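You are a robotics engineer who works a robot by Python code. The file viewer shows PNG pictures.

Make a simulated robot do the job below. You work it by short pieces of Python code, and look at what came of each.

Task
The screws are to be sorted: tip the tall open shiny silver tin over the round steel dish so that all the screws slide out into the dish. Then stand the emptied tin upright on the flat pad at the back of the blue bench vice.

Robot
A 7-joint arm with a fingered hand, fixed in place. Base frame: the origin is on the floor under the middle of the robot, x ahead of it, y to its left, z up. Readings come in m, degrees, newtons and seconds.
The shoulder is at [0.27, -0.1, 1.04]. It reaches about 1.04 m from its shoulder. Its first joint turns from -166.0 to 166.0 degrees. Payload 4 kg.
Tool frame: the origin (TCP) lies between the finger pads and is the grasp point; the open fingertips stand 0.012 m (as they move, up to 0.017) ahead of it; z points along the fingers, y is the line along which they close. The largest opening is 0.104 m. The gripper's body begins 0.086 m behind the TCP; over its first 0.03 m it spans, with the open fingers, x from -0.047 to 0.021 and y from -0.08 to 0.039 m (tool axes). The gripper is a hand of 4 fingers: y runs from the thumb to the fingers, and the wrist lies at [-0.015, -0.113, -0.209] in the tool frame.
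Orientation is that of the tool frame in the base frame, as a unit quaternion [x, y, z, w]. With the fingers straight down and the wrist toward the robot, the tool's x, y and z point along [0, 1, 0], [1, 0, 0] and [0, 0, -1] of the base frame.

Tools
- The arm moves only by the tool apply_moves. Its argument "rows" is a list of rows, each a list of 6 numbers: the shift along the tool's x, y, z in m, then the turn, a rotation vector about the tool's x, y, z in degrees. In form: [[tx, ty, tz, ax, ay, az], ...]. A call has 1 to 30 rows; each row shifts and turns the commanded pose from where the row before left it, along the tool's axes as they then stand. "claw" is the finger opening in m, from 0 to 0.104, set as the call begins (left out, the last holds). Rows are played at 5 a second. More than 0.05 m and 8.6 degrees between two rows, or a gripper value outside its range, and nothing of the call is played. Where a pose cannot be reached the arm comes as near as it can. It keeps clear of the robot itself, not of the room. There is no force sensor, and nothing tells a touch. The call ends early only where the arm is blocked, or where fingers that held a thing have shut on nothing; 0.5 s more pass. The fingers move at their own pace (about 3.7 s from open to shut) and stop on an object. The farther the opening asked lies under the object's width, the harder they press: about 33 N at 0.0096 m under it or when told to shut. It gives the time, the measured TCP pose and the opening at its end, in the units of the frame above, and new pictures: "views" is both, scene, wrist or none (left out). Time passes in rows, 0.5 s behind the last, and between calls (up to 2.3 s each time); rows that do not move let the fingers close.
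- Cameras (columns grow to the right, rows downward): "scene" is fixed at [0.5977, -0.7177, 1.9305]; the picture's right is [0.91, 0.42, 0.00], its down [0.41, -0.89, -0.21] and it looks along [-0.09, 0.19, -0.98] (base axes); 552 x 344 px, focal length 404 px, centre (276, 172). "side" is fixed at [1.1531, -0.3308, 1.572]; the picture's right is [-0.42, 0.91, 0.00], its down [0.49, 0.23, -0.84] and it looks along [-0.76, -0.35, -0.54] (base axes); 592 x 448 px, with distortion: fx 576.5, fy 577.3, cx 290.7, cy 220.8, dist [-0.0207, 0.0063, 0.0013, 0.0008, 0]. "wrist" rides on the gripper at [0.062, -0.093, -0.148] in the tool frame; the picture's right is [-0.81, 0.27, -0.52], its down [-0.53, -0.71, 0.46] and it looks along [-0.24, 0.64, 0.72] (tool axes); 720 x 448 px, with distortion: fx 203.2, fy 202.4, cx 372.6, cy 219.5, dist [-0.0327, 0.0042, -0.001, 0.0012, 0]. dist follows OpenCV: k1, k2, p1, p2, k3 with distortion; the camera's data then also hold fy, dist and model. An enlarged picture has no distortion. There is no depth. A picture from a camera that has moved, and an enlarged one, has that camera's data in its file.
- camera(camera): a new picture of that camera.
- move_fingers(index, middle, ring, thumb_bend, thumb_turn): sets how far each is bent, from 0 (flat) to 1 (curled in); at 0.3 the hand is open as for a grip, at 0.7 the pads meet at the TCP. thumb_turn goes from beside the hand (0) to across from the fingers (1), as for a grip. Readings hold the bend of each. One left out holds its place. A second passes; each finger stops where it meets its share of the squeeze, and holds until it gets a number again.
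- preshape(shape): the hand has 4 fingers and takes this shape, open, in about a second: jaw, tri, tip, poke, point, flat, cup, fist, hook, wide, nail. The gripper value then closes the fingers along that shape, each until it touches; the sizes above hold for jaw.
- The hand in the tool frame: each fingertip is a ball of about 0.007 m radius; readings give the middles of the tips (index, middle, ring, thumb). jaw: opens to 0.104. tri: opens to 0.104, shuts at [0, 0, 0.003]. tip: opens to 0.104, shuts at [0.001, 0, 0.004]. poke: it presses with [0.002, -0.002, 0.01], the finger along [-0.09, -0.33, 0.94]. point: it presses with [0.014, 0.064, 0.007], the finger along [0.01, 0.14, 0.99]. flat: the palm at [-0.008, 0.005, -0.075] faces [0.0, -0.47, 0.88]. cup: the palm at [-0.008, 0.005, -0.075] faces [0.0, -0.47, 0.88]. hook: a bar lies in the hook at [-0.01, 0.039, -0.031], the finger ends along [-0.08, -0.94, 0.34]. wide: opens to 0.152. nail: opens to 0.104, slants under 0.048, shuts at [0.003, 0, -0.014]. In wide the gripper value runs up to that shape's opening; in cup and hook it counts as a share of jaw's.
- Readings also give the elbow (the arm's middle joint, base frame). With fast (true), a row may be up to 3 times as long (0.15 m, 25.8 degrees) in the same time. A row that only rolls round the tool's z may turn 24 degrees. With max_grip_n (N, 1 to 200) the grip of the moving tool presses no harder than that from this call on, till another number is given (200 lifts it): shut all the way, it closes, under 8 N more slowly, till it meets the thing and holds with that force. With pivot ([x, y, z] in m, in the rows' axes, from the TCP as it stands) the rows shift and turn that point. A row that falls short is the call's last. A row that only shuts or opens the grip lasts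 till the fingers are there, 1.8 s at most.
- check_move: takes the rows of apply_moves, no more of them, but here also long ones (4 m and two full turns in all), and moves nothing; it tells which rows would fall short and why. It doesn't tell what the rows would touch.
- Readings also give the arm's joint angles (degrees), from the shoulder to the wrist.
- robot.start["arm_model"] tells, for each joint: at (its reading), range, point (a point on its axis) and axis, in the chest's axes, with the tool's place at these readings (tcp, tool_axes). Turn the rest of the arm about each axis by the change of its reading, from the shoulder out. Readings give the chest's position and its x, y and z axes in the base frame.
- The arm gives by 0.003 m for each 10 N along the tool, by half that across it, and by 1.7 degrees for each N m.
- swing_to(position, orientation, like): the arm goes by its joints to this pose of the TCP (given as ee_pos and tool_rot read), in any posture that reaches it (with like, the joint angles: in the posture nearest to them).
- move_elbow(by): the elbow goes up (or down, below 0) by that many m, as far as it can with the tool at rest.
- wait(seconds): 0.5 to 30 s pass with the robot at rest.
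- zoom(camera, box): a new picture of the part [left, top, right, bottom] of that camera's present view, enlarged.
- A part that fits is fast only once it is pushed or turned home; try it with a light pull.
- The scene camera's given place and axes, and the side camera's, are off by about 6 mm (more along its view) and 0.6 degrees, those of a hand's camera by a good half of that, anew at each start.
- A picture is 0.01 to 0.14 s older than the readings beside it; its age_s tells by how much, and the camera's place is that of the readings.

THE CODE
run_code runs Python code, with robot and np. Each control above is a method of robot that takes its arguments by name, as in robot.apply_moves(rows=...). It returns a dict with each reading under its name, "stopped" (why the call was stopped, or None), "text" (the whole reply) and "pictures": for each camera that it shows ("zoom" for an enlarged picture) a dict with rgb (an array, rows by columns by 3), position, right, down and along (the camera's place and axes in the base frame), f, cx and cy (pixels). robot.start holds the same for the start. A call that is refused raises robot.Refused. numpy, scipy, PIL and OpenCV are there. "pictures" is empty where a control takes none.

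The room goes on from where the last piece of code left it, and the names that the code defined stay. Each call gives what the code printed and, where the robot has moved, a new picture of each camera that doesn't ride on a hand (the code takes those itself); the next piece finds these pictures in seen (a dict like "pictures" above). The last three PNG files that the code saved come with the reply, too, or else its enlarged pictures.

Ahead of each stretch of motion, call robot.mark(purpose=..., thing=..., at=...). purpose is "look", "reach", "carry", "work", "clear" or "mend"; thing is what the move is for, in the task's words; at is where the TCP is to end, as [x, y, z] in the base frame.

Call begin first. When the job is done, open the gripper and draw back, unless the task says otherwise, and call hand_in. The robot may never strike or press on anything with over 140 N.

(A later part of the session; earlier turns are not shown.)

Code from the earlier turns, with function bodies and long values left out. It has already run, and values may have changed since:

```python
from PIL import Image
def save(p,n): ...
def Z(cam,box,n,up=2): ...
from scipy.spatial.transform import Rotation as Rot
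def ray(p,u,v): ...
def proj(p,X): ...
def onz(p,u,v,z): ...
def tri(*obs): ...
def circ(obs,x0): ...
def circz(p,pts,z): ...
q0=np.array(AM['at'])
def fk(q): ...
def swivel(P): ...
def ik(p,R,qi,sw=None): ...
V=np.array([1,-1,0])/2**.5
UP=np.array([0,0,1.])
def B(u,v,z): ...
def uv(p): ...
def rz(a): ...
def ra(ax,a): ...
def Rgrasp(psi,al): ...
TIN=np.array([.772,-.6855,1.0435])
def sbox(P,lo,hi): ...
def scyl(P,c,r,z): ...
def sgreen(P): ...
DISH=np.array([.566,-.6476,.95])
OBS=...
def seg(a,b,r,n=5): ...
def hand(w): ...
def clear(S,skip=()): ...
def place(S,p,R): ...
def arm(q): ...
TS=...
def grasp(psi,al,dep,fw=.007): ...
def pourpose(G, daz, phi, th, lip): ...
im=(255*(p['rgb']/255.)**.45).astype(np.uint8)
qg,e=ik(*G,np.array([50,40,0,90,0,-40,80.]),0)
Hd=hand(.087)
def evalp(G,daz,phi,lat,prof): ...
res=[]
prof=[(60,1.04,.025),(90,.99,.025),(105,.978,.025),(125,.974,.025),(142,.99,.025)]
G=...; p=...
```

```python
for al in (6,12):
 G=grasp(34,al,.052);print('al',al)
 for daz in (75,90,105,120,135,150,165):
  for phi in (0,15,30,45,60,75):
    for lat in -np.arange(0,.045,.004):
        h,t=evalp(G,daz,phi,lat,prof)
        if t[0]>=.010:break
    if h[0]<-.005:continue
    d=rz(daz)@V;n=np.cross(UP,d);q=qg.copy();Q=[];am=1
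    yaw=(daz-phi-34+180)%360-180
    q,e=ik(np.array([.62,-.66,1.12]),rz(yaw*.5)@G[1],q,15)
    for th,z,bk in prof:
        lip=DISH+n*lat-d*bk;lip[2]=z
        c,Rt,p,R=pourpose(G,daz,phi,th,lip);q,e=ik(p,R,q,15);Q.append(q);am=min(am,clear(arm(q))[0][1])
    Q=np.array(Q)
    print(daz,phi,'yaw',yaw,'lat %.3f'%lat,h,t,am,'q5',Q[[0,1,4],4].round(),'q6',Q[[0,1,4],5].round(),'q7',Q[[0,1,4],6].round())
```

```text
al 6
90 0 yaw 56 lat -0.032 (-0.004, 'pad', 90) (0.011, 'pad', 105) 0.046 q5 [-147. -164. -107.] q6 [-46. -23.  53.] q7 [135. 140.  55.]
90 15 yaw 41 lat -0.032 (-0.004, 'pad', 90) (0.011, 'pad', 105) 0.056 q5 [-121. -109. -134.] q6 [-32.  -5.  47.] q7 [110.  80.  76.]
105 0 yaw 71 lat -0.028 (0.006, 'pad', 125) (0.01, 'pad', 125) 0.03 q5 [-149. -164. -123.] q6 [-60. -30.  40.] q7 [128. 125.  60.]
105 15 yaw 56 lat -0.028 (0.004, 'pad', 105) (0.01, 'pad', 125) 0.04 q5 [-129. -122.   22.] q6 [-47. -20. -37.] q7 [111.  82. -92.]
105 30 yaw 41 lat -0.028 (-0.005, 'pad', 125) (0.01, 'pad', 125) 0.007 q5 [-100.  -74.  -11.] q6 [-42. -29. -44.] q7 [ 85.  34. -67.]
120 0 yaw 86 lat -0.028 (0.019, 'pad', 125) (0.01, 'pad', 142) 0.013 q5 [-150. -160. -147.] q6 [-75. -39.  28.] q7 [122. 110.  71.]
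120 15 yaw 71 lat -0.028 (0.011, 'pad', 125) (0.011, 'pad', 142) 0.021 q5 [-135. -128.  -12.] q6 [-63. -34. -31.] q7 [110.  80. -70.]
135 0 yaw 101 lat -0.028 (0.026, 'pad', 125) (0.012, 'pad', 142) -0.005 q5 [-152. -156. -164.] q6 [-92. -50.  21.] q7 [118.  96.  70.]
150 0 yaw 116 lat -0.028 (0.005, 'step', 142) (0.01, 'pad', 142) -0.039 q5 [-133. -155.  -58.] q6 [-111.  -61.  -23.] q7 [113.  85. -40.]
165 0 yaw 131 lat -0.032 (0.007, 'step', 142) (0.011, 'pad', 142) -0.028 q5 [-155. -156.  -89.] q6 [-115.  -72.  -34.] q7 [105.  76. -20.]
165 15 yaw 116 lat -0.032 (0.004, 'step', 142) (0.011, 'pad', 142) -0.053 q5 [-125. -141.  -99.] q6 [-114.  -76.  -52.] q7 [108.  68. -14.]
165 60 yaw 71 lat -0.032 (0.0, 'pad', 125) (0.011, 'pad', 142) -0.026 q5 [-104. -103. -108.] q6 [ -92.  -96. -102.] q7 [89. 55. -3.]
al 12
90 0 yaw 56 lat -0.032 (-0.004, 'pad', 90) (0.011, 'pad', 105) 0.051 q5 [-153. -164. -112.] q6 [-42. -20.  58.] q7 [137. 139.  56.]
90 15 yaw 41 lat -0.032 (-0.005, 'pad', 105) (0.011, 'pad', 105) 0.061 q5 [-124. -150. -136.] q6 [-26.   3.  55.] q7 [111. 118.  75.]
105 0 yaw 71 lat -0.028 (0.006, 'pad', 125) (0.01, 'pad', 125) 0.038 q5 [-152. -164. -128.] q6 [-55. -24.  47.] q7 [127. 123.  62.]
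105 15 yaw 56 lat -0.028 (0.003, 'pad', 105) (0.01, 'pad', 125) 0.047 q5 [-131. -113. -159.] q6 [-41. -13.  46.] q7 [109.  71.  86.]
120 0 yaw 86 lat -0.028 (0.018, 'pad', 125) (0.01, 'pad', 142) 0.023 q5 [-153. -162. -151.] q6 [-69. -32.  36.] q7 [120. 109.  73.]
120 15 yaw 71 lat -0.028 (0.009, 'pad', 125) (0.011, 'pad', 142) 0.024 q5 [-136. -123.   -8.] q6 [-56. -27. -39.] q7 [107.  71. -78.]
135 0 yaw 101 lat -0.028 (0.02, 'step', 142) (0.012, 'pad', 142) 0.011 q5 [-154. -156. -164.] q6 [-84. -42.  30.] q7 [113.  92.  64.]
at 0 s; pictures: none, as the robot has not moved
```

```python
prof=[(60,1.04,.028),(90,.99,.028),(105,.978,.028),(115,.974,.028),(125,.974,.028),(133,.978,.028),(142,.987,.028)]
G=grasp(34,9,.052)
for daz in (-115,-125,-135,-145,-155):
  for phi in (-60,-70,-80,-90):
    h,t=evalp(G,daz,phi,0,prof)
    print(daz,phi,h,t)
    for sw in (0,25):
        d=rz(daz)@V;q=np.array([45,25,0,115,110,-45,60.]);Q=[];am=1;em=0
        for th,z,bk in prof:
            lip=DISH-d*bk;lip[2]=z
            c,Rt,p,R=pourpose(G,daz,phi,th,lip);q,e=ik(p,R,q,sw);Q.append(q);am=min(am,clear(arm(q))[0][1])
        Q=np.array(Q)
        print('    sw',sw,am,'q5',Q[[0,1,4,6],4].round(),'q6',Q[[0,1,4,6],5].round(),'q7',Q[[0,1,4,6],6].round(),round(swivel(fk(q)[2])))
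```

```text
-115 -60 (0.019, 'step', 142) (0.005, 'pad', 142)
    sw 0 -0.024 q5 [142. 164. 164. 164.] q6 [-53. -31. -20. -19.] q7 [38. 24. 18. 16.] 62
    sw 25 -0.025 q5 [119. 138. 164. 164.] q6 [-68. -38. -20. -19.] q7 [52. 44. 18. 15.] 63
-115 -70 (-0.0, 'step', 142) (0.005, 'pad', 142)
    sw 0 -0.018 q5 [129. 164. 164. 164.] q6 [-43. -16.  -4.  -3.] q7 [49. 25. 20. 17.] 56
    sw 25 -0.02 q5 [107. 115. 164. 164.] q6 [-61. -30.  -4.  -3.] q7 [61. 65. 20. 16.] 57
-115 -80 (-0.018, 'step', 142) (0.005, 'pad', 142)
    sw 0 -0.001 q5 [109.  91. 119. 118.] q6 [-36.  -6.  32.  49.] q7 [66. 97. 82. 90.] 0
    sw 25 -0.024 q5 [92. 83. 11.  8.] q6 [-57. -28. -12. -13.] q7 [ 72.  94. 172. 172.] 56
-115 -90 (-0.032, 'step', 142) (0.005, 'pad', 142)
    sw 0 -0.02 q5 [82. 31. 10.  7.] q6 [-34. -18. -29. -29.] q7 [ 90. 158. 172. 172.] 55
    sw 25 -0.022 q5 [75. 55. 10.  6.] q6 [-55. -35. -29. -30.] q7 [ 84. 119. 172. 172.] 56
-125 -60 (0.008, 'step', 142) (0.008, 'pad', 142)
    sw 0 -0.003 q5 [144. 164. 164. 164.] q6 [-61. -33. -12.  -7.] q7 [44. 34. 29. 24.] 54
    sw 25 -0.005 q5 [122. 133. 164. 164.] q6 [-74. -42. -12.  -7.] q7 [57. 58. 29. 24.] 54
-125 -70 (-0.006, 'step', 142) (0.008, 'pad', 142)
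    sw 0 0.018 q5 [132. 152. 104. 113.] q6 [-51. -20.  25.  43.] q7 [ 53.  47. 105. 101.] 0
    sw 25 0.018 q5 [110. 112. 140. 118.] q6 [-68. -37.   4.  23.] q7 [65. 77. 57. 83.] 25
-125 -80 (-0.019, 'step', 142) (0.008, 'pad', 142)
    sw 0 -0.0 q5 [116. 103. 141. 135.] q6 [-44. -15.  25.  43.] q7 [67. 95. 70. 82.] 0
    sw 25 0.001 q5 [97. 87. 23. 16.] q6 [-64. -37. -20. -26.] q7 [ 74.  99. 172. 172.] 52
-125 -90 (-0.032, 'step', 142) (0.008, 'pad', 142)
    sw 0 -0.014 q5 [95. 60. 22. 15.] q6 [-41. -23. -37. -42.] q7 [ 85. 138. 172. 172.] 52
    sw 25 -0.015 q5 [83. 65. 22. 15.] q6 [-63. -43. -37. -42.] q7 [ 84. 118. 172. 172.] 52
-135 -60 (0.003, 'step', 142) (0.011, 'pad', 142)
    sw 0 0.036 q5 [146. 164. 164. 106.] q6 [-69. -36.  -5.  40.] q7 [ 49.  44.  41. 113.] 0
    sw 25 0.036 q5 [124. 130. 164. 108.] q6 [-80. -46.  -6.  18.] q7 [ 61.  69.  41. 100.] 25
-135 -70 (-0.007, 'step', 142) (0.011, 'pad', 142)
    sw 0 0.019 q5 [135. 144. 123. 130.] q6 [-60. -27.  17.  37.] q7 [57. 64. 95. 93.] 0
    sw 25 0.02 q5 [114. 111.  40.  25.] q6 [-75. -43. -11. -21.] q7 [ 68.  86. 166. 172.] 49
-135 -80 (-0.019, 'step', 142) (0.011, 'pad', 142)
    sw 0 0.009 q5 [121. 110.  35.  24.] q6 [-53. -24. -26. -38.] q7 [ 68.  96. 172. 172.] 49
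    sw 25 0.007 q5 [102.  91.  34.  24.] q6 [-71. -45. -27. -38.] q7 [ 76. 103. 172. 172.] 50
-135 -90 (-0.008, 'step', 142) (0.011, 'pad', 142)
    sw 0 0.009 q5 [105.  80.  34.  23.] q6 [-50. -29. -43. -54.] q7 [ 82. 126. 172. 172.] 50
    sw 25 0.007 q5 [89. 74. 34. 23.] q6 [-70. -51. -44. -54.] q7 [ 85. 118. 172. 172.] 51
-145 -60 (0.002, 'step', 142) (0.012, 'pad', 142)
    sw 0 0.036 q5 [148. 160. 164. 123.] q6 [-76. -40.  -1.  33.] q7 [ 54.  57.  55. 106.] 0
    sw 25 0.036 q5 [127. 129.  95. 151.] q6 [-87. -51.  -8.  16.] q7 [ 65.  78. 119.  65.] 25
-145 -70 (-0.007, 'step', 142) (0.012, 'pad', 142)
    sw 0 0.032 q5 [138. 141. 162. 152.] q6 [-68. -34.  11.  32.] q7 [60. 75. 66. 81.] 0
    sw 25 0.026 q5 [117. 112.  56.  33.] q6 [-81. -50. -21. -33.] q7 [ 71.  93. 159. 172.] 47
-145 -80 (-0.003, 'step', 142) (0.012, 'pad', 142)
    sw 0 0.024 q5 [126. 116.  47.  32.] q6 [-62. -32. -32. -49.] q7 [ 69.  99. 172. 172.] 48
    sw 25 0.022 q5 [106.  95.  48.  32.] q6 [-78. -52. -35. -50.] q7 [ 78. 107. 168. 172.] 49
-145 -90 (0.01, 'dish', 105) (0.012, 'pad', 142)
    sw 0 0.01 q5 [112.  93.  46.  31.] q6 [-58. -37. -48. -65.] q7 [ 80. 120. 172. 172.] 50
    sw 25 0.008 q5 [94. 81. 45. 31.] q6 [-77. -58. -50. -66.] q7 [ 85. 119. 172. 172.] 50
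-155 -60 (0.002, 'step', 142) (0.011, 'pad', 142)
    sw 0 0.045 q5 [150. 157. 103. 145.] q6 [-85. -45.   5.  26.] q7 [ 58.  68. 132.  93.] 0
    sw 25 0.041 q5 [129. 128.  82.  41.] q6 [-93. -56. -17. -29.] q7 [ 68.  86. 140. 172.] 46
-155 -70 (0.004, 'step', 142) (0.011, 'pad', 142)
    sw 0 0.057 q5 [141. 140. 164. 164.] q6 [-77. -41.   9.  30.] q7 [64. 83. 79. 85.] -10
    sw 25 0.029 q5 [120. 113.  65.  40.] q6 [-88. -56. -30. -46.] q7 [ 73.  98. 159. 172.] 48
-155 -80 (0.013, 'dish', 90) (0.011, 'pad', 142)
    sw 0 0.017 q5 [130. 121.  58.  39.] q6 [-71. -41. -36. -61.] q7 [ 71. 101. 172. 172.] 49
    sw 25 0.014 q5 [110.  99.  59.  39.] q6 [-85. -59. -44. -62.] q7 [ 79. 110. 166. 172.] 50
-155 -90 (0.01, 'dish', 105) (0.011, 'pad', 142)
    sw 0 0.005 q5 [118. 103.  57.  38.] q6 [-67. -45. -52. -76.] q7 [ 79. 117. 172. 172.] 50
    sw 25 0.003 q5 [99. 87. 56. 37.] q6 [-83. -65. -57. -76.] q7 [ 85. 119. 169. 172.] 51
at 0 s; pictures: none, as the robot has not moved
```

```python
from scipy.spatial.transform import Slerp
def slerp(Ra,Rb,t):return Ra@Rot.from_rotvec(Rot.from_matrix(Ra.T@Rb).as_rotvec()*t).as_matrix()
G=grasp(34,11,.055,.011);hv=rz(34)@V
print('grasp',G[0],clear(place(hand(.104),*G)))
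pre=G[0]-hv*.11+UP*.15
qpre,e=ik(pre,G[1],qg,5);print('pre',pre,qpre)
for t in np.linspace(0,1,11):
    q=q0+(qpre-q0)*t;p,R,P=fk(q);a=fk(q0)[0];l=(pre-a)/np.linalg.norm(pre-a)
    print(round(t,1),uv(p),round(np.linalg.norm(np.cross(p-a,l)),3),clear(place(hand(.104),p,R))[:2],clear(arm(q))[:1])
for daz,phi in [(-170,0),(180,-5),(-160,-5)]:
 for sw in (-15,5,30):
  d=rz(daz)@V;print('--',daz,phi,sw)
  lip=DISH-d*.03;lip[2]=1.0
  c,Rt,p1,R1=pourpose(G,daz,phi,85,lip);p0=G[0]+B(-.03,-.02,.08);q=qg
  L=[(p0+(p1-p0)*t,slerp(G[1],R1,t)) for t in (0,.25,.5,.75,1)]
  for th,z in [(105,.978),(125,.976),(142,1.0)]:
    lip=DISH-d*.03;lip[2]=z;L.append(pourpose(G,daz,phi,th,lip)[2:])
  for p,R in L:
    q,e=ik(p,R,q,sw);Rt=R@G[1].T;c=p+Rt@(TIN-G[0])
    print(round(np.degrees(np.arccos(min(1,Rt[2,2])))),q.round(),clear(place(Hd,p,R))[:1],clear(place(TS,c,Rt))[:1],clear(arm(q))[:1])
```

```text
5] 0.0 [('wood', 0.055), ('jaw', 0.136)] [('jaw', 0.135)]
0.1 [-0.1644  0.5072  1.2788] 0.035 [('wood', 0.082), ('jaw', 0.158)] [('jaw', 0.138)]
0.2 [-0.1483  0.5627  1.2954] 0.064 [('wood', 0.097), ('jaw', 0.177)] [('jaw', 0.138)]
0.3 [-0.1321  0.6248  1.3024] 0.085 [('wood', 0.108), ('jaw', 0.179)] [('jaw', 0.138)]
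0.4 [-0.1155  0.6905  1.2984] 0.097 [('wood', 0.143), ('jaw', 0.169)] [('jaw', 0.138)]
0.5 [-0.0976  0.7561  1.2829] 0.098 [('jaw', 0.172), ('slope', 0.182)] [('jaw', 0.138)]
0.6 [-0.0778  0.8173  1.2573] 0.089 [('step', 0.188), ('slope', 0.19)] [('jaw', 0.135)]
0.7 [-0.0561  0.8697  1.2246] 0.07 [('pad', 0.172), ('jaw', 0.186)] [('jaw', 0.129)]
0.8 [-0.0332  0.91    1.1901] 0.046 [('jaw', 0.144), ('slope', 0.157)] [('jaw', 0.12)]
0.9 [-0.0114  0.9364  1.1596] 0.021 [('jaw', 0.101), ('slope', 0.108)] [('jaw', 0.102)]
1.0 [0.0058 0.9485 1.1385] 0.0 [('slope', 0.064), ('jaw', 0.068)] [('slope', 0.065)]
-- -170 0 -15
0 [ 37.  37. -26. 108. -15. -47. 108.] [('glove', 0.044)] [('jar', 0.028)] [('pad', 0.063)]
27 [ 53.  43. -22.  98. -51. -70.  98.] [('pad', 0.003)] [('jar', 0.046)] [('pad', 0.006)]
53 [ 62.  50. -20.  75. -81. -85.  88.] [('pad', 0.048)] [('jar', 0.055)] [('pad', 0.053)]
73 [  64.   56.  -18.   51. -107.  -97.   76.] [('dish', 0.054)] [('jar', 0.053)] [('jaw', 0.036)]
85 [  60.   56.  -18.   44. -133. -101.   52.] [('dish', 0.064)] [('dish', 0.042)] [('jaw', 0.05)]
105 [  59.   44.  -21.   70. -122.  -84.   26.] [('dish', 0.056)] [('dish', 0.027)] [('jaw', 0.071)]
125 [  58.   38.  -24.   88. -106.  -79.   -1.] [('pad', 0.044)] [('pad', 0.02)] [('jaw', 0.078)]
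142 [ 59.  34. -27.  98. -93. -84. -21.] [('pad', 0.027)] [('pad', 0.018)] [('step', 0.082)]
-- -170 0 5
0 [ 63.  34.   9. 108.  -9. -43.  84.] [('glove', 0.044)] [('jar', 0.028)] [('pad', 0.063)]
27 [ 74.  41.   8.  98. -59. -57.  88.] [('pad', 0.003)] [('jar', 0.046)] [('pad', 0.006)]
53 [ 77.  49.   7.  75. -96. -72.  87.] [('pad', 0.048)] [('jar', 0.055)] [('jaw', 0.031)]
73 [  74.   56.    6.   51. -124.  -89.   79.] [('dish', 0.054)] [('jar', 0.053)] [('jaw', 0.02)]
85 [  69.   55.    6.   44. -150.  -96.   58.] [('dish', 0.064)] [('dish', 0.042)] [('jaw', 0.034)]
105 [  74.   43.    7.   70. -139.  -75.   34.] [('dish', 0.056)] [('dish', 0.027)] [('jaw', 0.051)]
125 [  80.   36.    8.   88. -122.  -66.    5.] [('pad', 0.044)] [('pad', 0.02)] [('jaw', 0.058)]
142 [  85.   32.    9.   98. -106.  -68.  -18.] [('pad', 0.027)] [('pad', 0.018)] [('jaw', 0.063)]
-- -170 0 30
0 [ 90.  43.  46. 108.   1. -42.  53.] [('glove', 0.044)] [('jar', 0.028)] [('jaw', 0.037)]
27 [ 96.  49.  42.  98. -66. -40.  76.] [('pad', 0.003)] [('jar', 0.046)] [('pad', 0.006)]
53 [  94.   54.   38.   75. -118.  -56.   93.] [('pad', 0.048)] [('jar', 0.055)] [('jaw', -0.006)]
73 [  85.   59.   35.   51. -147.  -81.   88.] [('dish', 0.054)] [('jar', 0.053)] [('jaw', -0.007)]
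85 [  75.   56.   24.   44. -164.  -94.   63.] [('dish', 0.064)] [('dish', 0.042)] [('jaw', 0.02)]
105 [  92.   48.   40.   70. -164.  -68.   48.] [('dish', 0.056)] [('dish', 0.027)] [('jaw', 0.018)]
125 [ 103.   43.   45.   88. -146.  -53.   20.] [('pad', 0.044)] [('pad', 0.02)] [('jaw', 0.029)]
142 [ 111.   41.   48.   98. -127.  -50.   -8.] [('pad', 0.027)] [('pad', 0.018)] [('jaw', 0.04)]
-- 180 -5 -15
0 [ 37.  37. -26. 108. -15. -47. 108.] [('glove', 0.044)] [('jar', 0.028)] [('pad', 0.063)]
27 [ 52.  42. -23.  98. -53. -66.  99.] [('pad', 0.014)] [('dish', 0.049)] [('pad', 0.02)]
52 [ 61.  47. -20.  77. -84. -78.  90.] [('jar', 0.059)] [('dish', 0.061)] [('jaw', 0.063)]
73 [  63.   52.  -19.   57. -110.  -89.   78.] [('dish', 0.058)] [('dish', 0.057)] [('jaw', 0.048)]
85 [  59.   52.  -19.   50. -135.  -92.   56.] [('dish', 0.059)] [('dish', 0.042)] [('jaw', 0.059)]
105 [  56.   40.  -23.   77. -122.  -73.   31.] [('dish', 0.052)] [('dish', 0.027)] [('jaw', 0.08)]
125 [  54.   33.  -27.   95. -101.  -66.    1.] [('pad', 0.047)] [('pad', 0.016)] [('jaw', 0.091)]
142 [ 53.  29. -31. 107. -85. -70. -22.] [('step', 0.015)] [('pad', 0.014)] [('slope', 0.07)]
-- 180 -5 5
0 [ 63.  34.   9. 108.  -9. -43.  84.] [('glove', 0.044)] [('jar', 0.028)] [('pad', 0.063)]
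27 [ 74.  40.   8.  98. -60. -53.  89.] [('pad', 0.014)] [('dish', 0.049)] [('pad', 0.02)]
52 [ 77.  46.   7.  77. -99. -65.  91.] [('jar', 0.059)] [('dish', 0.061)] [('jaw', 0.039)]
73 [  74.   51.    6.   57. -128.  -81.   83.] [('dish', 0.058)] [('dish', 0.057)] [('jaw', 0.029)]
85 [  70.   51.    6.   50. -153.  -87.   64.] [('dish', 0.059)] [('dish', 0.042)] [('jaw', 0.041)]
105 [  75.   38.    8.   77. -141.  -63.   40.] [('dish', 0.052)] [('dish', 0.027)] [('jaw', 0.059)]
125 [  80.   31.    9.   95. -117.  -51.    7.] [('pad', 0.047)] [('pad', 0.016)] [('jaw', 0.07)]
142 [ 85.  26.  11. 107. -96. -53. -22.] [('step', 0.015)] [('pad', 0.014)] [('slope', 0.07)]
-- 180 -5 30
0 [ 90.  43.  46. 108.   1. -42.  53.] [('glove', 0.044)] [('jar', 0.028)] [('jaw', 0.037)]
27 [ 97.  47.  43.  98. -66. -35.  76.] [('pad', 0.014)] [('dish', 0.049)] [('jaw', 0.016)]
52 [  95.   52.   39.   77. -122.  -50.   97.] [('jar', 0.059)] [('dish', 0.061)] [('jaw', 0.001)]
73 [  87.   56.   36.   57. -152.  -73.   93.] [('dish', 0.058)] [('dish', 0.057)] [('jaw', -0.001)]
85 [  76.   52.   21.   50. -164.  -85.   69.] [('dish', 0.059)] [('dish', 0.042)] [('jaw', 0.029)]
105 [  92.   43.   38.   77. -164.  -56.   54.] [('dish', 0.052)] [('dish', 0.027)] [('jaw', 0.033)]
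125 [ 107.   39.   49.   95. -147.  -37.   26.] [('pad', 0.047)] [('pad', 0.016)] [('jaw', 0.042)]
142 [ 115.   37.   54.  107. -115.  -33.  -14.] [('step', 0.015)] [('pad', 0.014)] [('wood', 0.046)]
-- -160 -5 -15
0 [ 37.  37. -26. 108. -15. -47. 108.] [('glove', 0.044)] [('jar', 0.028)] [('pad', 0.063)]
29 [ 53.  44. -22.  96. -53. -73.  97.] [('pad', 0.001)] [('jar', 0.041)] [('pad', 0.003)]
55 [ 62.  52. -19.  71. -84. -88.  87.] [('jar', 0.05)] [('jar', 0.044)] [('jaw', 0.052)]
76 [  64.   58.  -17.   45. -110. -101.   73.] [('dish', 0.056)] [('jar', 0.043)] [('jaw', 0.032)]
85 [  57.   55.  -18.   44. -139. -102.   44.] [('dish', 0.059)] [('dish', 0.042)] [('jaw', 0.06)]
105 [  57.   44.  -21.   69. -127.  -86.   20.] [('dish', 0.052)] [('dish', 0.027)] [('jaw', 0.075)]
125 [  58.   38.  -24.   86. -111.  -81.   -5.] [('pad', 0.048)] [('pad', 0.021)] [('jaw', 0.079)]
142 [ 60.  35. -26.  95. -98. -86. -23.] [('pad', 0.034)] [('pad', 0.021)] [('jaw', 0.08)]
-- -160 -5 5
0 [ 63.  34.   9. 108.  -9. -43.  84.] [('glove', 0.044)] [('jar', 0.028)] [('pad', 0.063)]
29 [ 74.  42.   7.  96. -61. -59.  88.] [('pad', 0.001)] [('jar', 0.041)] [('pad', 0.003)]
55 [  76.   51.    6.   71. -100.  -76.   87.] [('jar', 0.05)] [('jar', 0.044)] [('jaw', 0.027)]
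76 [  72.   58.    6.   45. -128.  -94.   77.] [('dish', 0.056)] [('jar', 0.043)] [('jaw', 0.016)]
85 [  66.   54.    6.   44. -156.  -98.   51.] [('dish', 0.059)] [('dish', 0.042)] [('jaw', 0.044)]
105 [  72.   42.    7.   69. -144.  -77.   29.] [('dish', 0.052)] [('dish', 0.027)] [('jaw', 0.054)]
125 [  79.   36.    8.   86. -126.  -69.    2.] [('pad', 0.048)] [('pad', 0.021)] [('jaw', 0.058)]
142 [  84.   33.    9.   95. -111.  -71.  -19.] [('pad', 0.034)] [('pad', 0.021)] [('jaw', 0.061)]
-- -160 -5 30
0 [ 90.  43.  46. 108.   1. -42.  53.] [('glove', 0.044)] [('jar', 0.028)] [('jaw', 0.037)]
29 [ 96.  49.  41.  96. -70. -42.  77.] [('pad', 0.001)] [('jar', 0.041)] [('pad', 0.003)]
55 [  92.   56.   37.   71. -122.  -61.   93.] [('jar', 0.05)] [('jar', 0.044)] [('jaw', -0.009)]
76 [  82.   61.   34.   45. -151.  -88.   85.] [('dish', 0.056)] [('jar', 0.043)] [('jaw', -0.009)]
85 [  70.   55.   17.   44. -164.  -97.   54.] [('dish', 0.059)] [('dish', 0.042)] [('jaw', 0.035)]
105 [  87.   47.   35.   69. -164.  -72.   40.] [('dish', 0.052)] [('dish', 0.027)] [('jaw', 0.028)]
125 [ 101.   43.   45.   86. -151.  -57.   17.] [('pad', 0.048)] [('pad', 0.021)] [('jaw', 0.028)]
142 [ 110.   41.   47.   95. -132.  -55.   -8.] [('pad', 0.034)] [('pad', 0.021)] [('jaw', 0.037)]
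at 0 s; pictures: none, as the robot has not moved
```

```python
def quat(R):return Rot.from_matrix(R).as_quat().tolist()
def show(r):
    global last;last=r
    print({k:r[k] for k in ('stopped','t','ee_pos','tool_rot','width','joint angles','elbow','bend')},'swivel',round(swivel(fk(np.array(r['joint angles']))[2])))
def cur(r=None):
    r=r or last;return np.array(r['ee_pos']),Rot.from_quat(r['tool_rot']).as_matrix()
pre=G[0]-hv*.10+UP*.125
qpre,e=ik(pre,G[1],qg,-5);print(pre,qpre,clear(place(hand(.104),pre,G[1])))
robot.mark(purpose='reach',thing='tall open shiny silver tin',at=G[0].tolist())
r=robot.swing_to(position=pre.tolist(),orientation=quat(G[1]),like=qpre.tolist());show(r);print(r['text'])
w=robot.camera(camera='wrist')['pictures']['wrist'];save(w,'w.png')
```

```text
[ 0.6846 -0.6685  1.1135] [ 51.2732  24.8009 -11.7078 117.1143 -19.8126 -45.3724 100.424 ] [('step', 0.053), ('slope', 0.054), ('jaw', 0.067)]
{'stopped': None, 't': 4.5, 'ee_pos': [0.6841, -0.6679, 1.1135], 'tool_rot': [0.768, -0.075, 0.633, 0.06], 'width': 0.104, 'joint angles': [53.3, 24.2, -9.3, 117.5, -19.5, -45.0, 99.2], 'elbow': [0.3896, -0.2746, 1.4097], 'bend': [0.3, 0.3, 0.3, 0.3, 0.97]} swivel -4
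t: 4.5
ee_pos: [0.6841, -0.6679, 1.1135]
tool_rot: [0.768, -0.075, 0.633, 0.06]
width: 0.104
shape: jaw
bend: [0.3, 0.3, 0.3, 0.3, 0.97]
fingertips: [[0.0058, 0.0582, 0.0028], [-0.011, 0.0579, 0.0035], [-0.0284, 0.0587, -0.0002], [-0.0004, -0.0592, 0.0023]]
joint angles: [53.3, 24.2, -9.3, 117.5, -19.5, -45.0, 99.2]
elbow: [0.3896, -0.2746, 1.4097]
chest position: [0.2721, -0.0025, 1.04]
chest axes: [[1.0, 0.0, -0.0015], [0.0, 1.0, 0.0018], [0.0015, -0.0018, 1.0]]
at 5 s; pictures: scene, side, w.png
```

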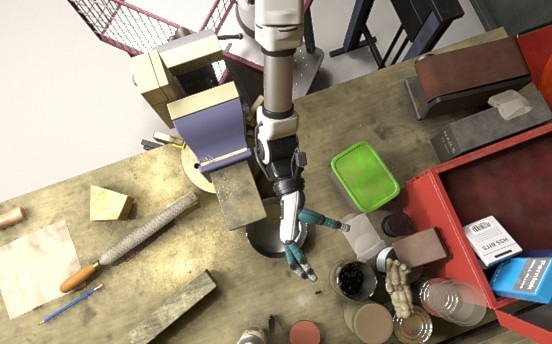

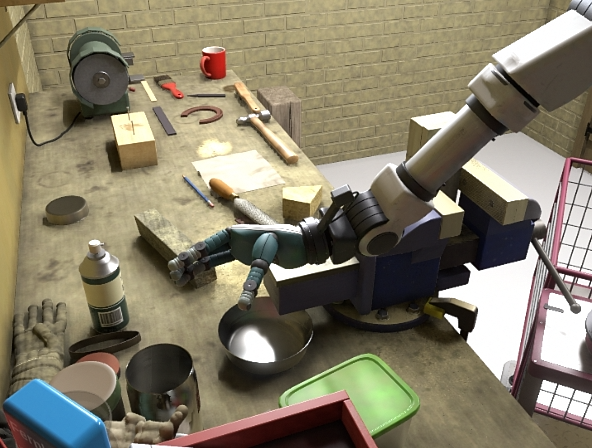

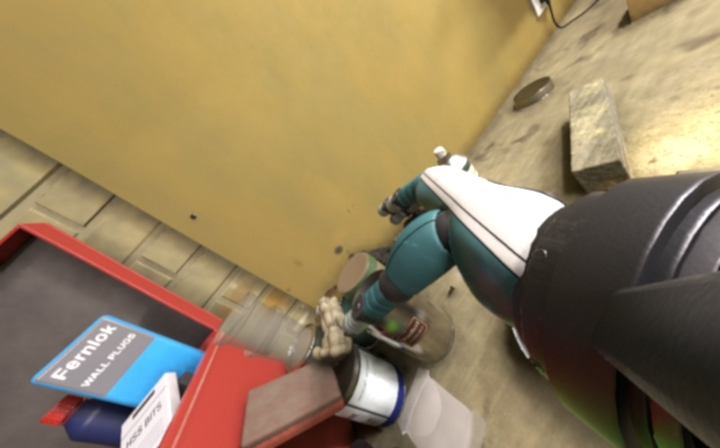

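```python
from PIL import ImageDraw
def overlay(p,n,S,col='red',gam=.7):
    im=Image.fromarray((255*(np.asarray(p['rgb'])/255.)**gam).astype(np.uint8));dr=ImageDraw.Draw(im)
    S=np.atleast_2d(S)
    for s,(u,v) in zip(S,proj(p,S[:,:3])):
        rr=max(2,s[3]*p['f']/((s[:3]-p['position'])@p['along']))
        dr.ellipse([u-rr,v-rr,u+rr,v+rr],outline=col)
    im.save(n)
pc,Rc=cur();tips=np.c_[np.array(last['fingertips'])@Rc.T+pc,[.007]*4]
A6=Z('scene',[240,190,416,300],'a6.png');B6=Z('side',[150,190,330,326],'b6.png');W6=Z('wrist',[270,260,510,410],'w6.png')
overlay(A6,'a6.png',tips);overlay(B6,'b6.png',tips)
overlay(W6,'w6.png',np.r_[tips,place(TS[:36],TIN,np.eye(3)),place(TS[-36:],TIN,np.eye(3))])
print(tips,proj(A6,tips[:,:3]),proj(B6,tips[:,:3]))
```

```text
a6.png (1104, 688) 2523.8 226.8 -112.6
b6.png (1184, 900) 3784.6 925.6 206.4
w6.png (1440, 900) 1153.2 618.4 -231.6
[[ 0.6768 -0.7258  1.1185  0.007 ]
 [ 0.6743 -0.725   1.1019  0.007 ]
 [ 0.6674 -0.7244  1.0855  0.007 ]
 [ 0.6976 -0.6102  1.1128  0.007 ]] [[446.8269 565.1279]
 [436.4489 556.7261]
 [413.3848 543.3067]
 [648.8058 254.2529]] [[127.2671 506.9076]
 [147.1104 567.6047]
 [178.1515 612.5656]
 [588.9623 754.405 ]]
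at 5 s; pictures: a6.png, b6.png, w6.png
```

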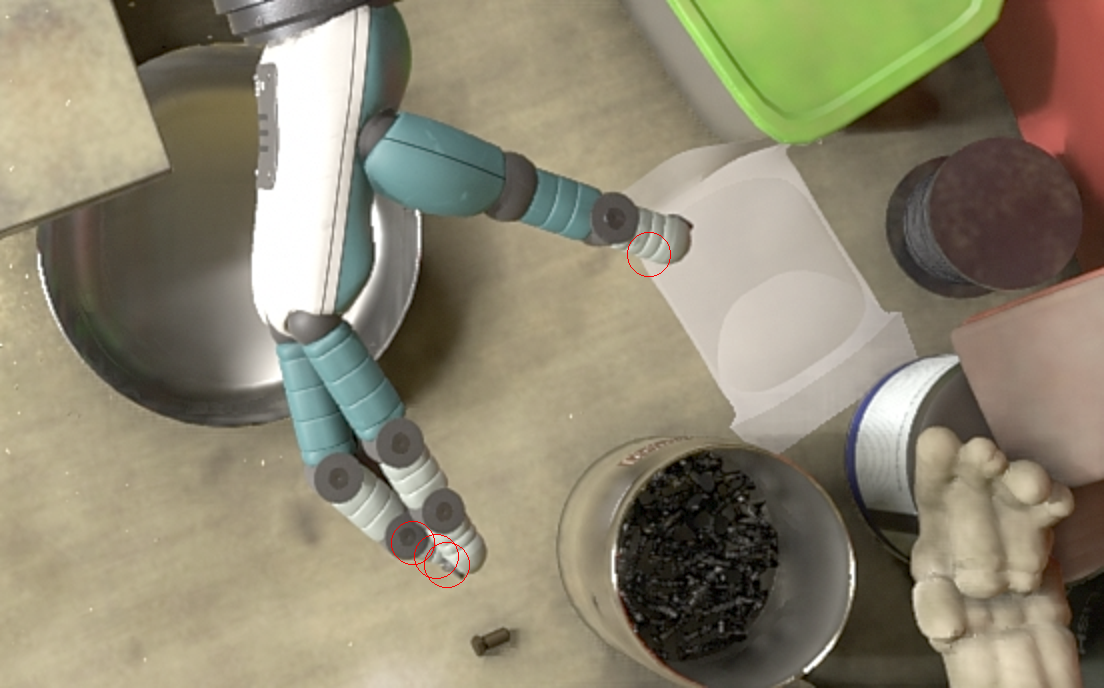

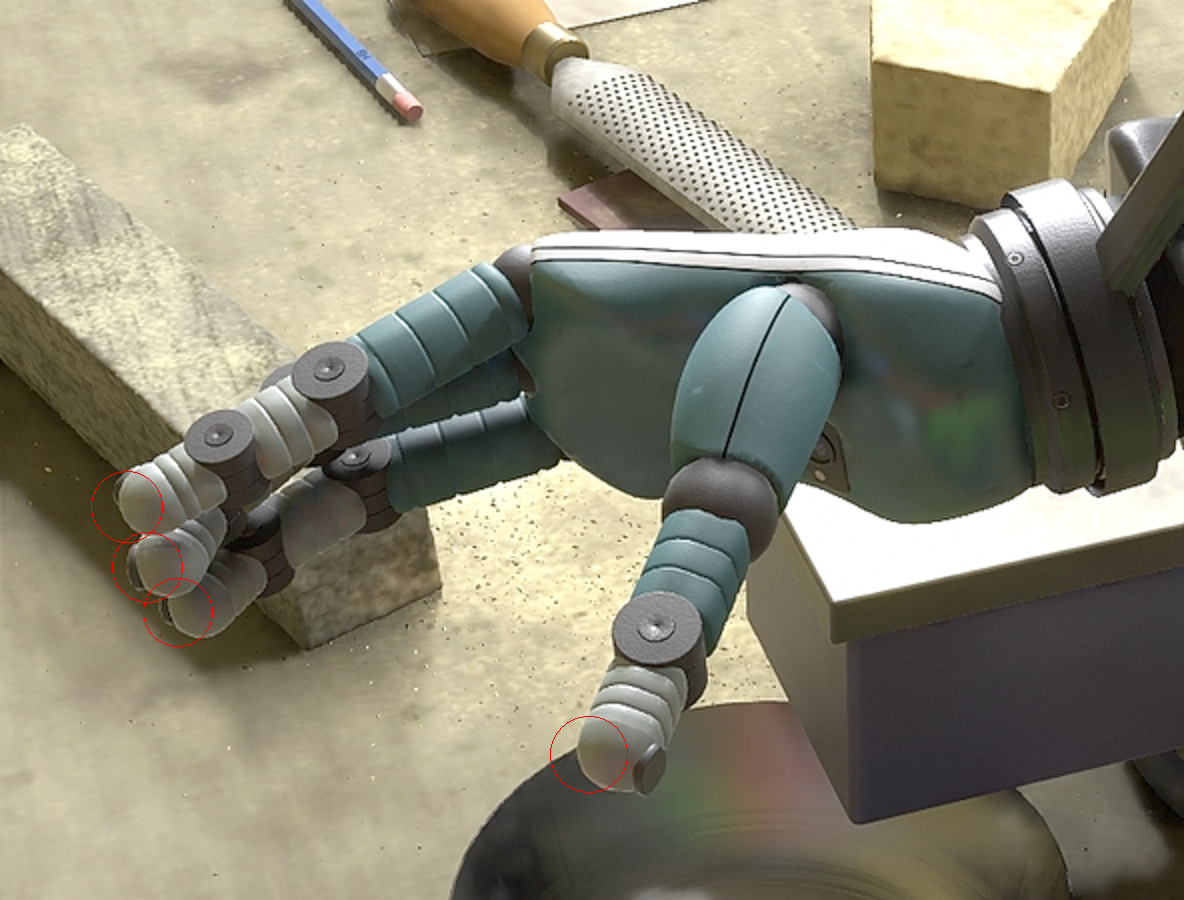

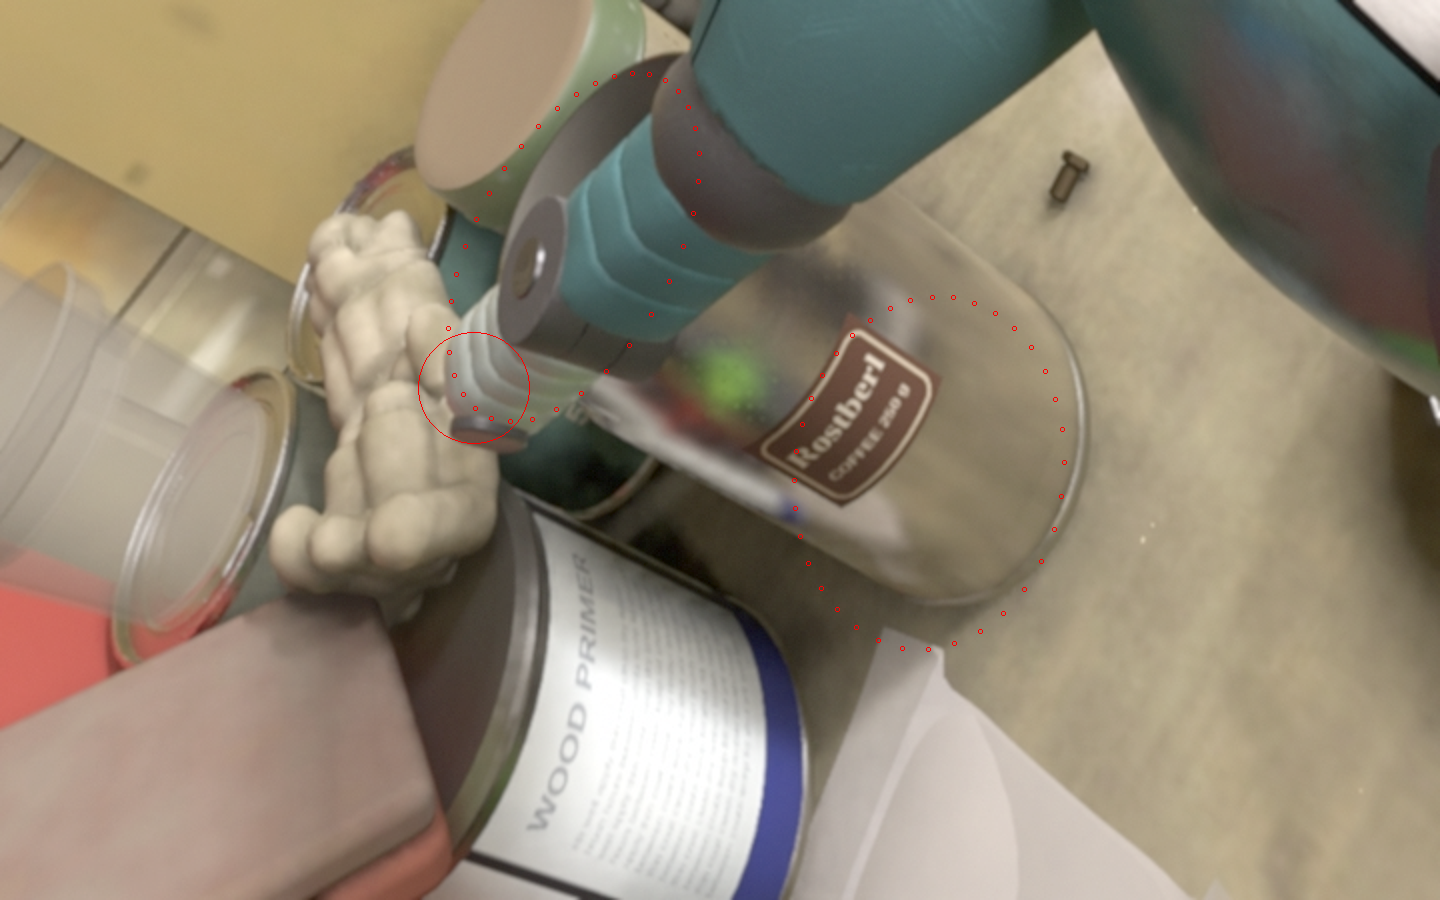

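```python
t1=tri((A6,667,240),(B6,620,750));t2=tri((A6,463,551),(B6,155,497))
print(t1,t2,tips[3,:3]-t1[0],tips[0,:3]-t2[0])
OFF=(tips[3,:3]-t1[0]+tips[0,:3]-t2[0])/2
for n,a,b in [('tIP',(615,215),(655,628)),('tMCP',(512,187),(722,510)),('tBase',(385,137),(795,325)),('iDIP',(443,510),(218,436)),('iPIP',(400,441),(330,368)),('iMCP',(312,335),(520,285))]:
    X,e=tri((A6,*a),(B6,*b));print(n,Rc.T@(X+OFF-pc),e)
# wrist camera cross-check
print('bolt',tri((A6,490,640),(W6,1068,178)),onz(W6,1068,178,.908),onz(A6,490,640,.91)+OFF)
for z in (.895,.9,.905,.91):print(z,circz(W6,[(1090,420),(1070,335),(1075,510),(1020,583),(950,607),(915,603)],z))
print(TIN+OFF)
print('thumb in wrist',np.cross(tips[3,:3]-W6['position'],ray(W6,500,375)[1]))
A7=Z('scene',[220,40,400,230],'a7.png');B7=Z('side',[280,0,592,290],'b7.png')
q=np.array(last['joint angles']);S=np.r_[place(hand(.104),pc,Rc)[-5:],arm(q)];S[:,:3]-=OFF
overlay(A7,'a7.png',S);overlay(B7,'b7.png',S)
```

```text
(array([ 0.6999, -0.6034,  1.118 ]), [0.0011, 0.0011]) (array([ 0.6784, -0.7188,  1.1242]), [0.0012, 0.0012]) [-0.0023 -0.0068 -0.0052] [-0.0016 -0.007  -0.0057]
tIP [ 0.0092 -0.0536 -0.0181] [0.0005, 0.0005]
tMCP [ 0.0053 -0.0424 -0.0501] [0.0016, 0.0016]
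tBase [ 0.0123 -0.0297 -0.0931] [0.0011, 0.0011]
iDIP [ 0.0132  0.052  -0.012 ] [0.001, 0.001]
iPIP [ 0.0156  0.0429 -0.0358] [0.0011, 0.0011]
iMCP [ 0.0092  0.0314 -0.0768] [0.0028, 0.0028]
bolt (array([ 0.719 , -0.7493,  0.9088]), [0.0055, 0.0055]) [ 0.7143 -0.7521  0.908 ] [ 0.7216 -0.7535  0.9046]
0.895 (array([ 0.7701, -0.6984,  0.0451]), np.float64(0.0003630410191226077))
0.9 (array([ 0.7669, -0.696 ,  0.0443]), np.float64(0.00035715132057462934))
0.905 (array([ 0.7637, -0.6937,  0.0436]), np.float64(0.00035126162213048456))
0.91 (array([ 0.7604, -0.6913,  0.0429]), np.float64(0.0003453719236998845))
[ 0.77   -0.6924  1.0381]
thumb in wrist [-0.0004  0.0027 -0.0023]
a7.png (1104, 688) 1461.2 428.8 478.0
b7.png (1184, 900) 1779.8 241.0 687.0
at 5 s; pictures: a7.png, b7.png
```

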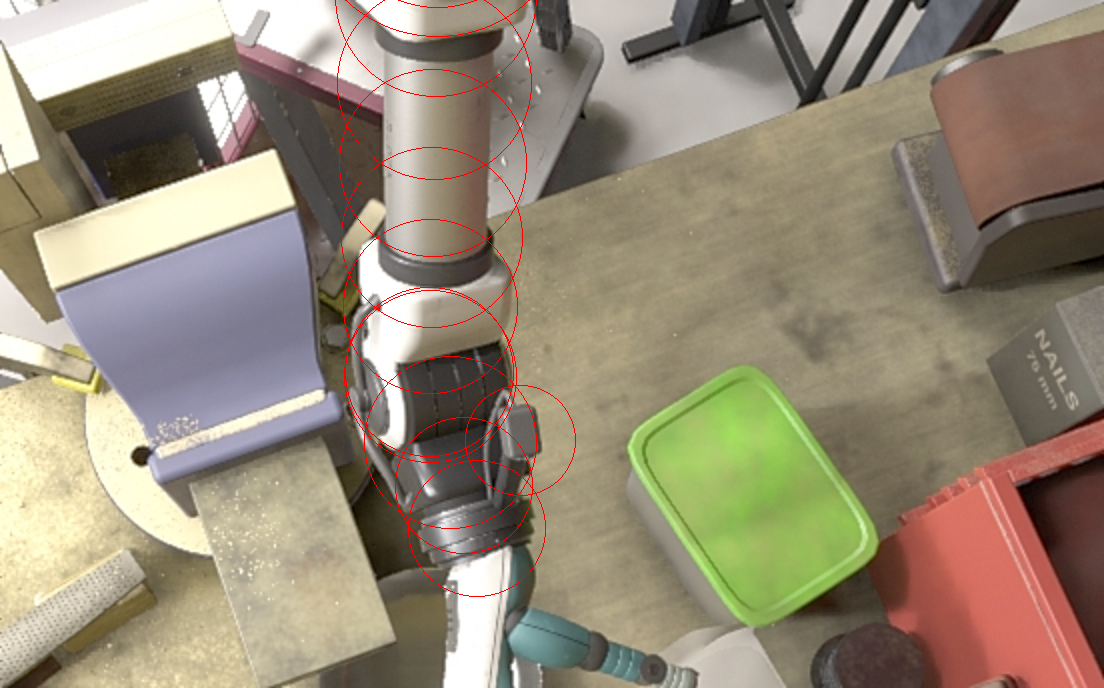

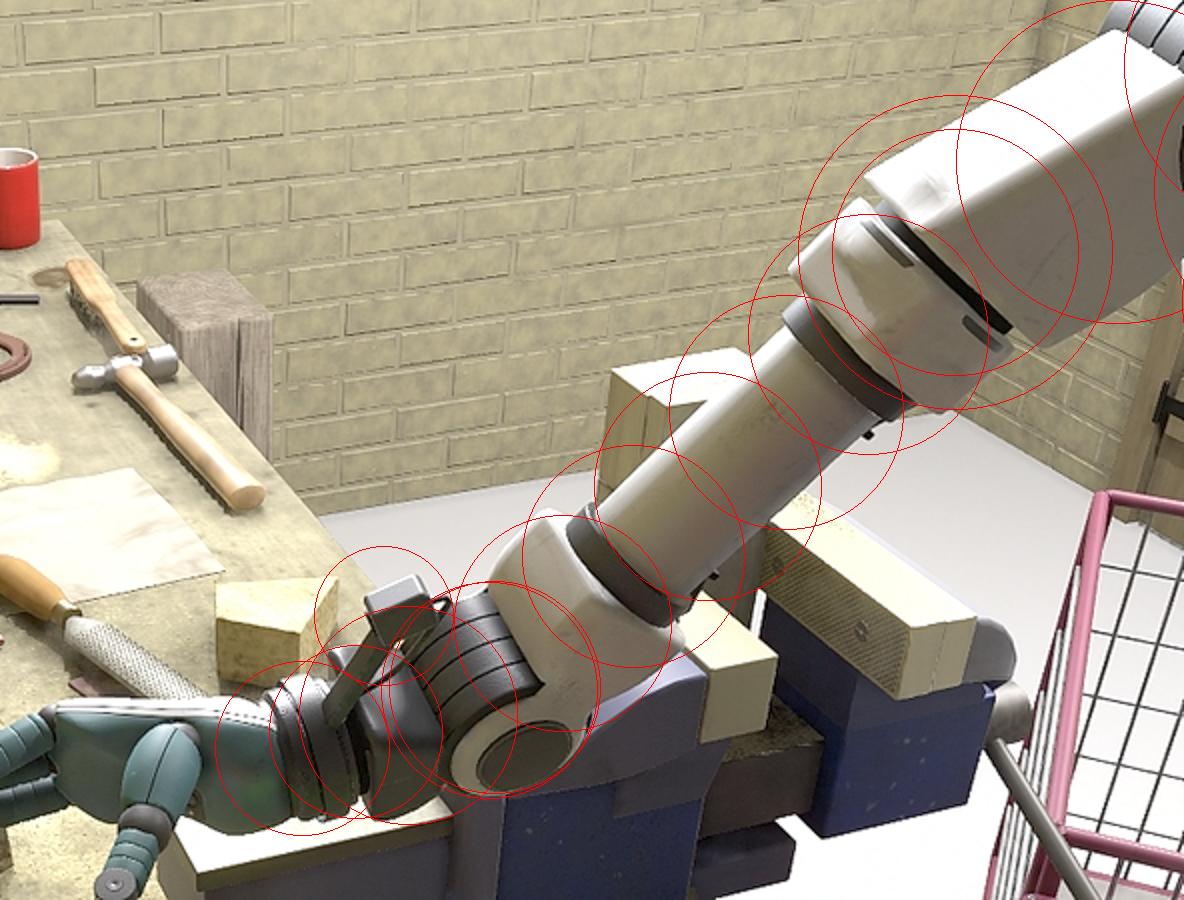

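```python
OFF=np.array([-.002,-.007,-.0045])
def hand(w):
    h=w/2+.007;S=[]
    for xt,xk,o in ((.006,.012,0),(-.011,-.011,.008),(-.028,-.035,.014)):
        pip=[(xt+xk)/2,.031+(h-.031)*.47+o,-.036]
        S+=seg([xt,h,.003],[xt,h-.004+o*.6,-.013],.0075,3)+seg([xt,h-.004+o*.6,-.013],pip,.008,3)+seg(pip,[xk,.028,-.077],.01,4)
        S+=seg([xk*.85,.018,-.086],[xk*.8,-.04,-.125],.018,5)
    S+=seg([0,-h,.003],[0,-.03-(h-.03)*.45,-.05],.009,6)+seg([0,-.03-(h-.03)*.45,-.055],[.008,-.03,-.093],.014,4)
    S+=seg([-.015,-.06,-.138],[-.015,-.075,-.158],.036,2)+seg([-.015,-.09,-.178],[-.015,-.113,-.209],.047,2)
    S+=[[.062,-.097,-.155,.02]]
    return np.array(S)
DM=DISH.copy();OBS['dish']=lambda P:scyl(P,uv(DM)[:2],.075,.951)
TIN=np.array([.7725,-.6855,1.0435])+OFF;DISH=DM+OFF;Hd=hand(.092)
for dep,al in [(.06,12),(.065,15),(.07,15),(.07,18),(.075,18),(.075,21),(.08,21)]:
    for psi in (30,32,34,36):
        G=grasp(psi,al,dep,-.004);print(dep,al,psi,clear(place(hand(.104),*G)))
```

```text
0.06 12 30 [('green', 0.012), ('dish', 0.018), ('glove', 0.018)]
0.06 12 32 [('dish', 0.015), ('glove', 0.02), ('green', 0.02)]
0.06 12 34 [('dish', 0.012), ('glove', 0.021), ('jar', 0.025)]
0.06 12 36 [('dish', 0.01), ('glove', 0.023), ('jar', 0.023)]
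0.065 15 30 [('green', 0.011), ('dish', 0.019), ('glove', 0.022)]
0.065 15 32 [('dish', 0.017), ('green', 0.02), ('glove', 0.023)]
0.065 15 34 [('dish', 0.016), ('glove', 0.024), ('jar', 0.024)]
0.065 15 36 [('dish', 0.014), ('jar', 0.022), ('glove', 0.026)]
0.07 15 30 [('green', 0.011), ('dish', 0.015), ('paint', 0.026)]
0.07 15 32 [('dish', 0.013), ('green', 0.02), ('jar', 0.026)]
0.07 15 34 [('dish', 0.011), ('jar', 0.024), ('glove', 0.028)]
0.07 15 36 [('dish', 0.009), ('jar', 0.022), ('glove', 0.029)]
0.07 18 30 [('green', 0.011), ('dish', 0.019), ('paint', 0.026)]
0.07 18 32 [('dish', 0.018), ('green', 0.019), ('jar', 0.026)]
0.07 18 34 [('dish', 0.017), ('jar', 0.024), ('green', 0.027)]
0.07 18 36 [('dish', 0.016), ('jar', 0.022), ('glove', 0.029)]
0.075 18 30 [('green', 0.011), ('dish', 0.016), ('paint', 0.026)]
0.075 18 32 [('dish', 0.014), ('green', 0.019), ('jar', 0.026)]
0.075 18 34 [('dish', 0.013), ('jar', 0.024), ('table', 0.026)]
0.075 18 36 [('dish', 0.012), ('jar', 0.022), ('table', 0.026)]
0.075 21 30 [('green', 0.01), ('dish', 0.02), ('paint', 0.026)]
0.075 21 32 [('green', 0.018), ('dish', 0.019), ('jar', 0.026)]
0.075 21 34 [('dish', 0.019), ('jar', 0.024), ('green', 0.026)]
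0.075 21 36 [('dish', 0.018), ('jar', 0.022), ('table', 0.027)]
0.08 21 30 [('green', 0.01), ('dish', 0.016), ('table', 0.022)]
0.08 21 32 [('dish', 0.016), ('green', 0.018), ('table', 0.022)]
0.08 21 34 [('dish', 0.014), ('table', 0.022), ('jar', 0.024)]
0.08 21 36 [('dish', 0.013), ('table', 0.022), ('jar', 0.022)]
at 5 s; pictures: none, as the robot has not moved
```

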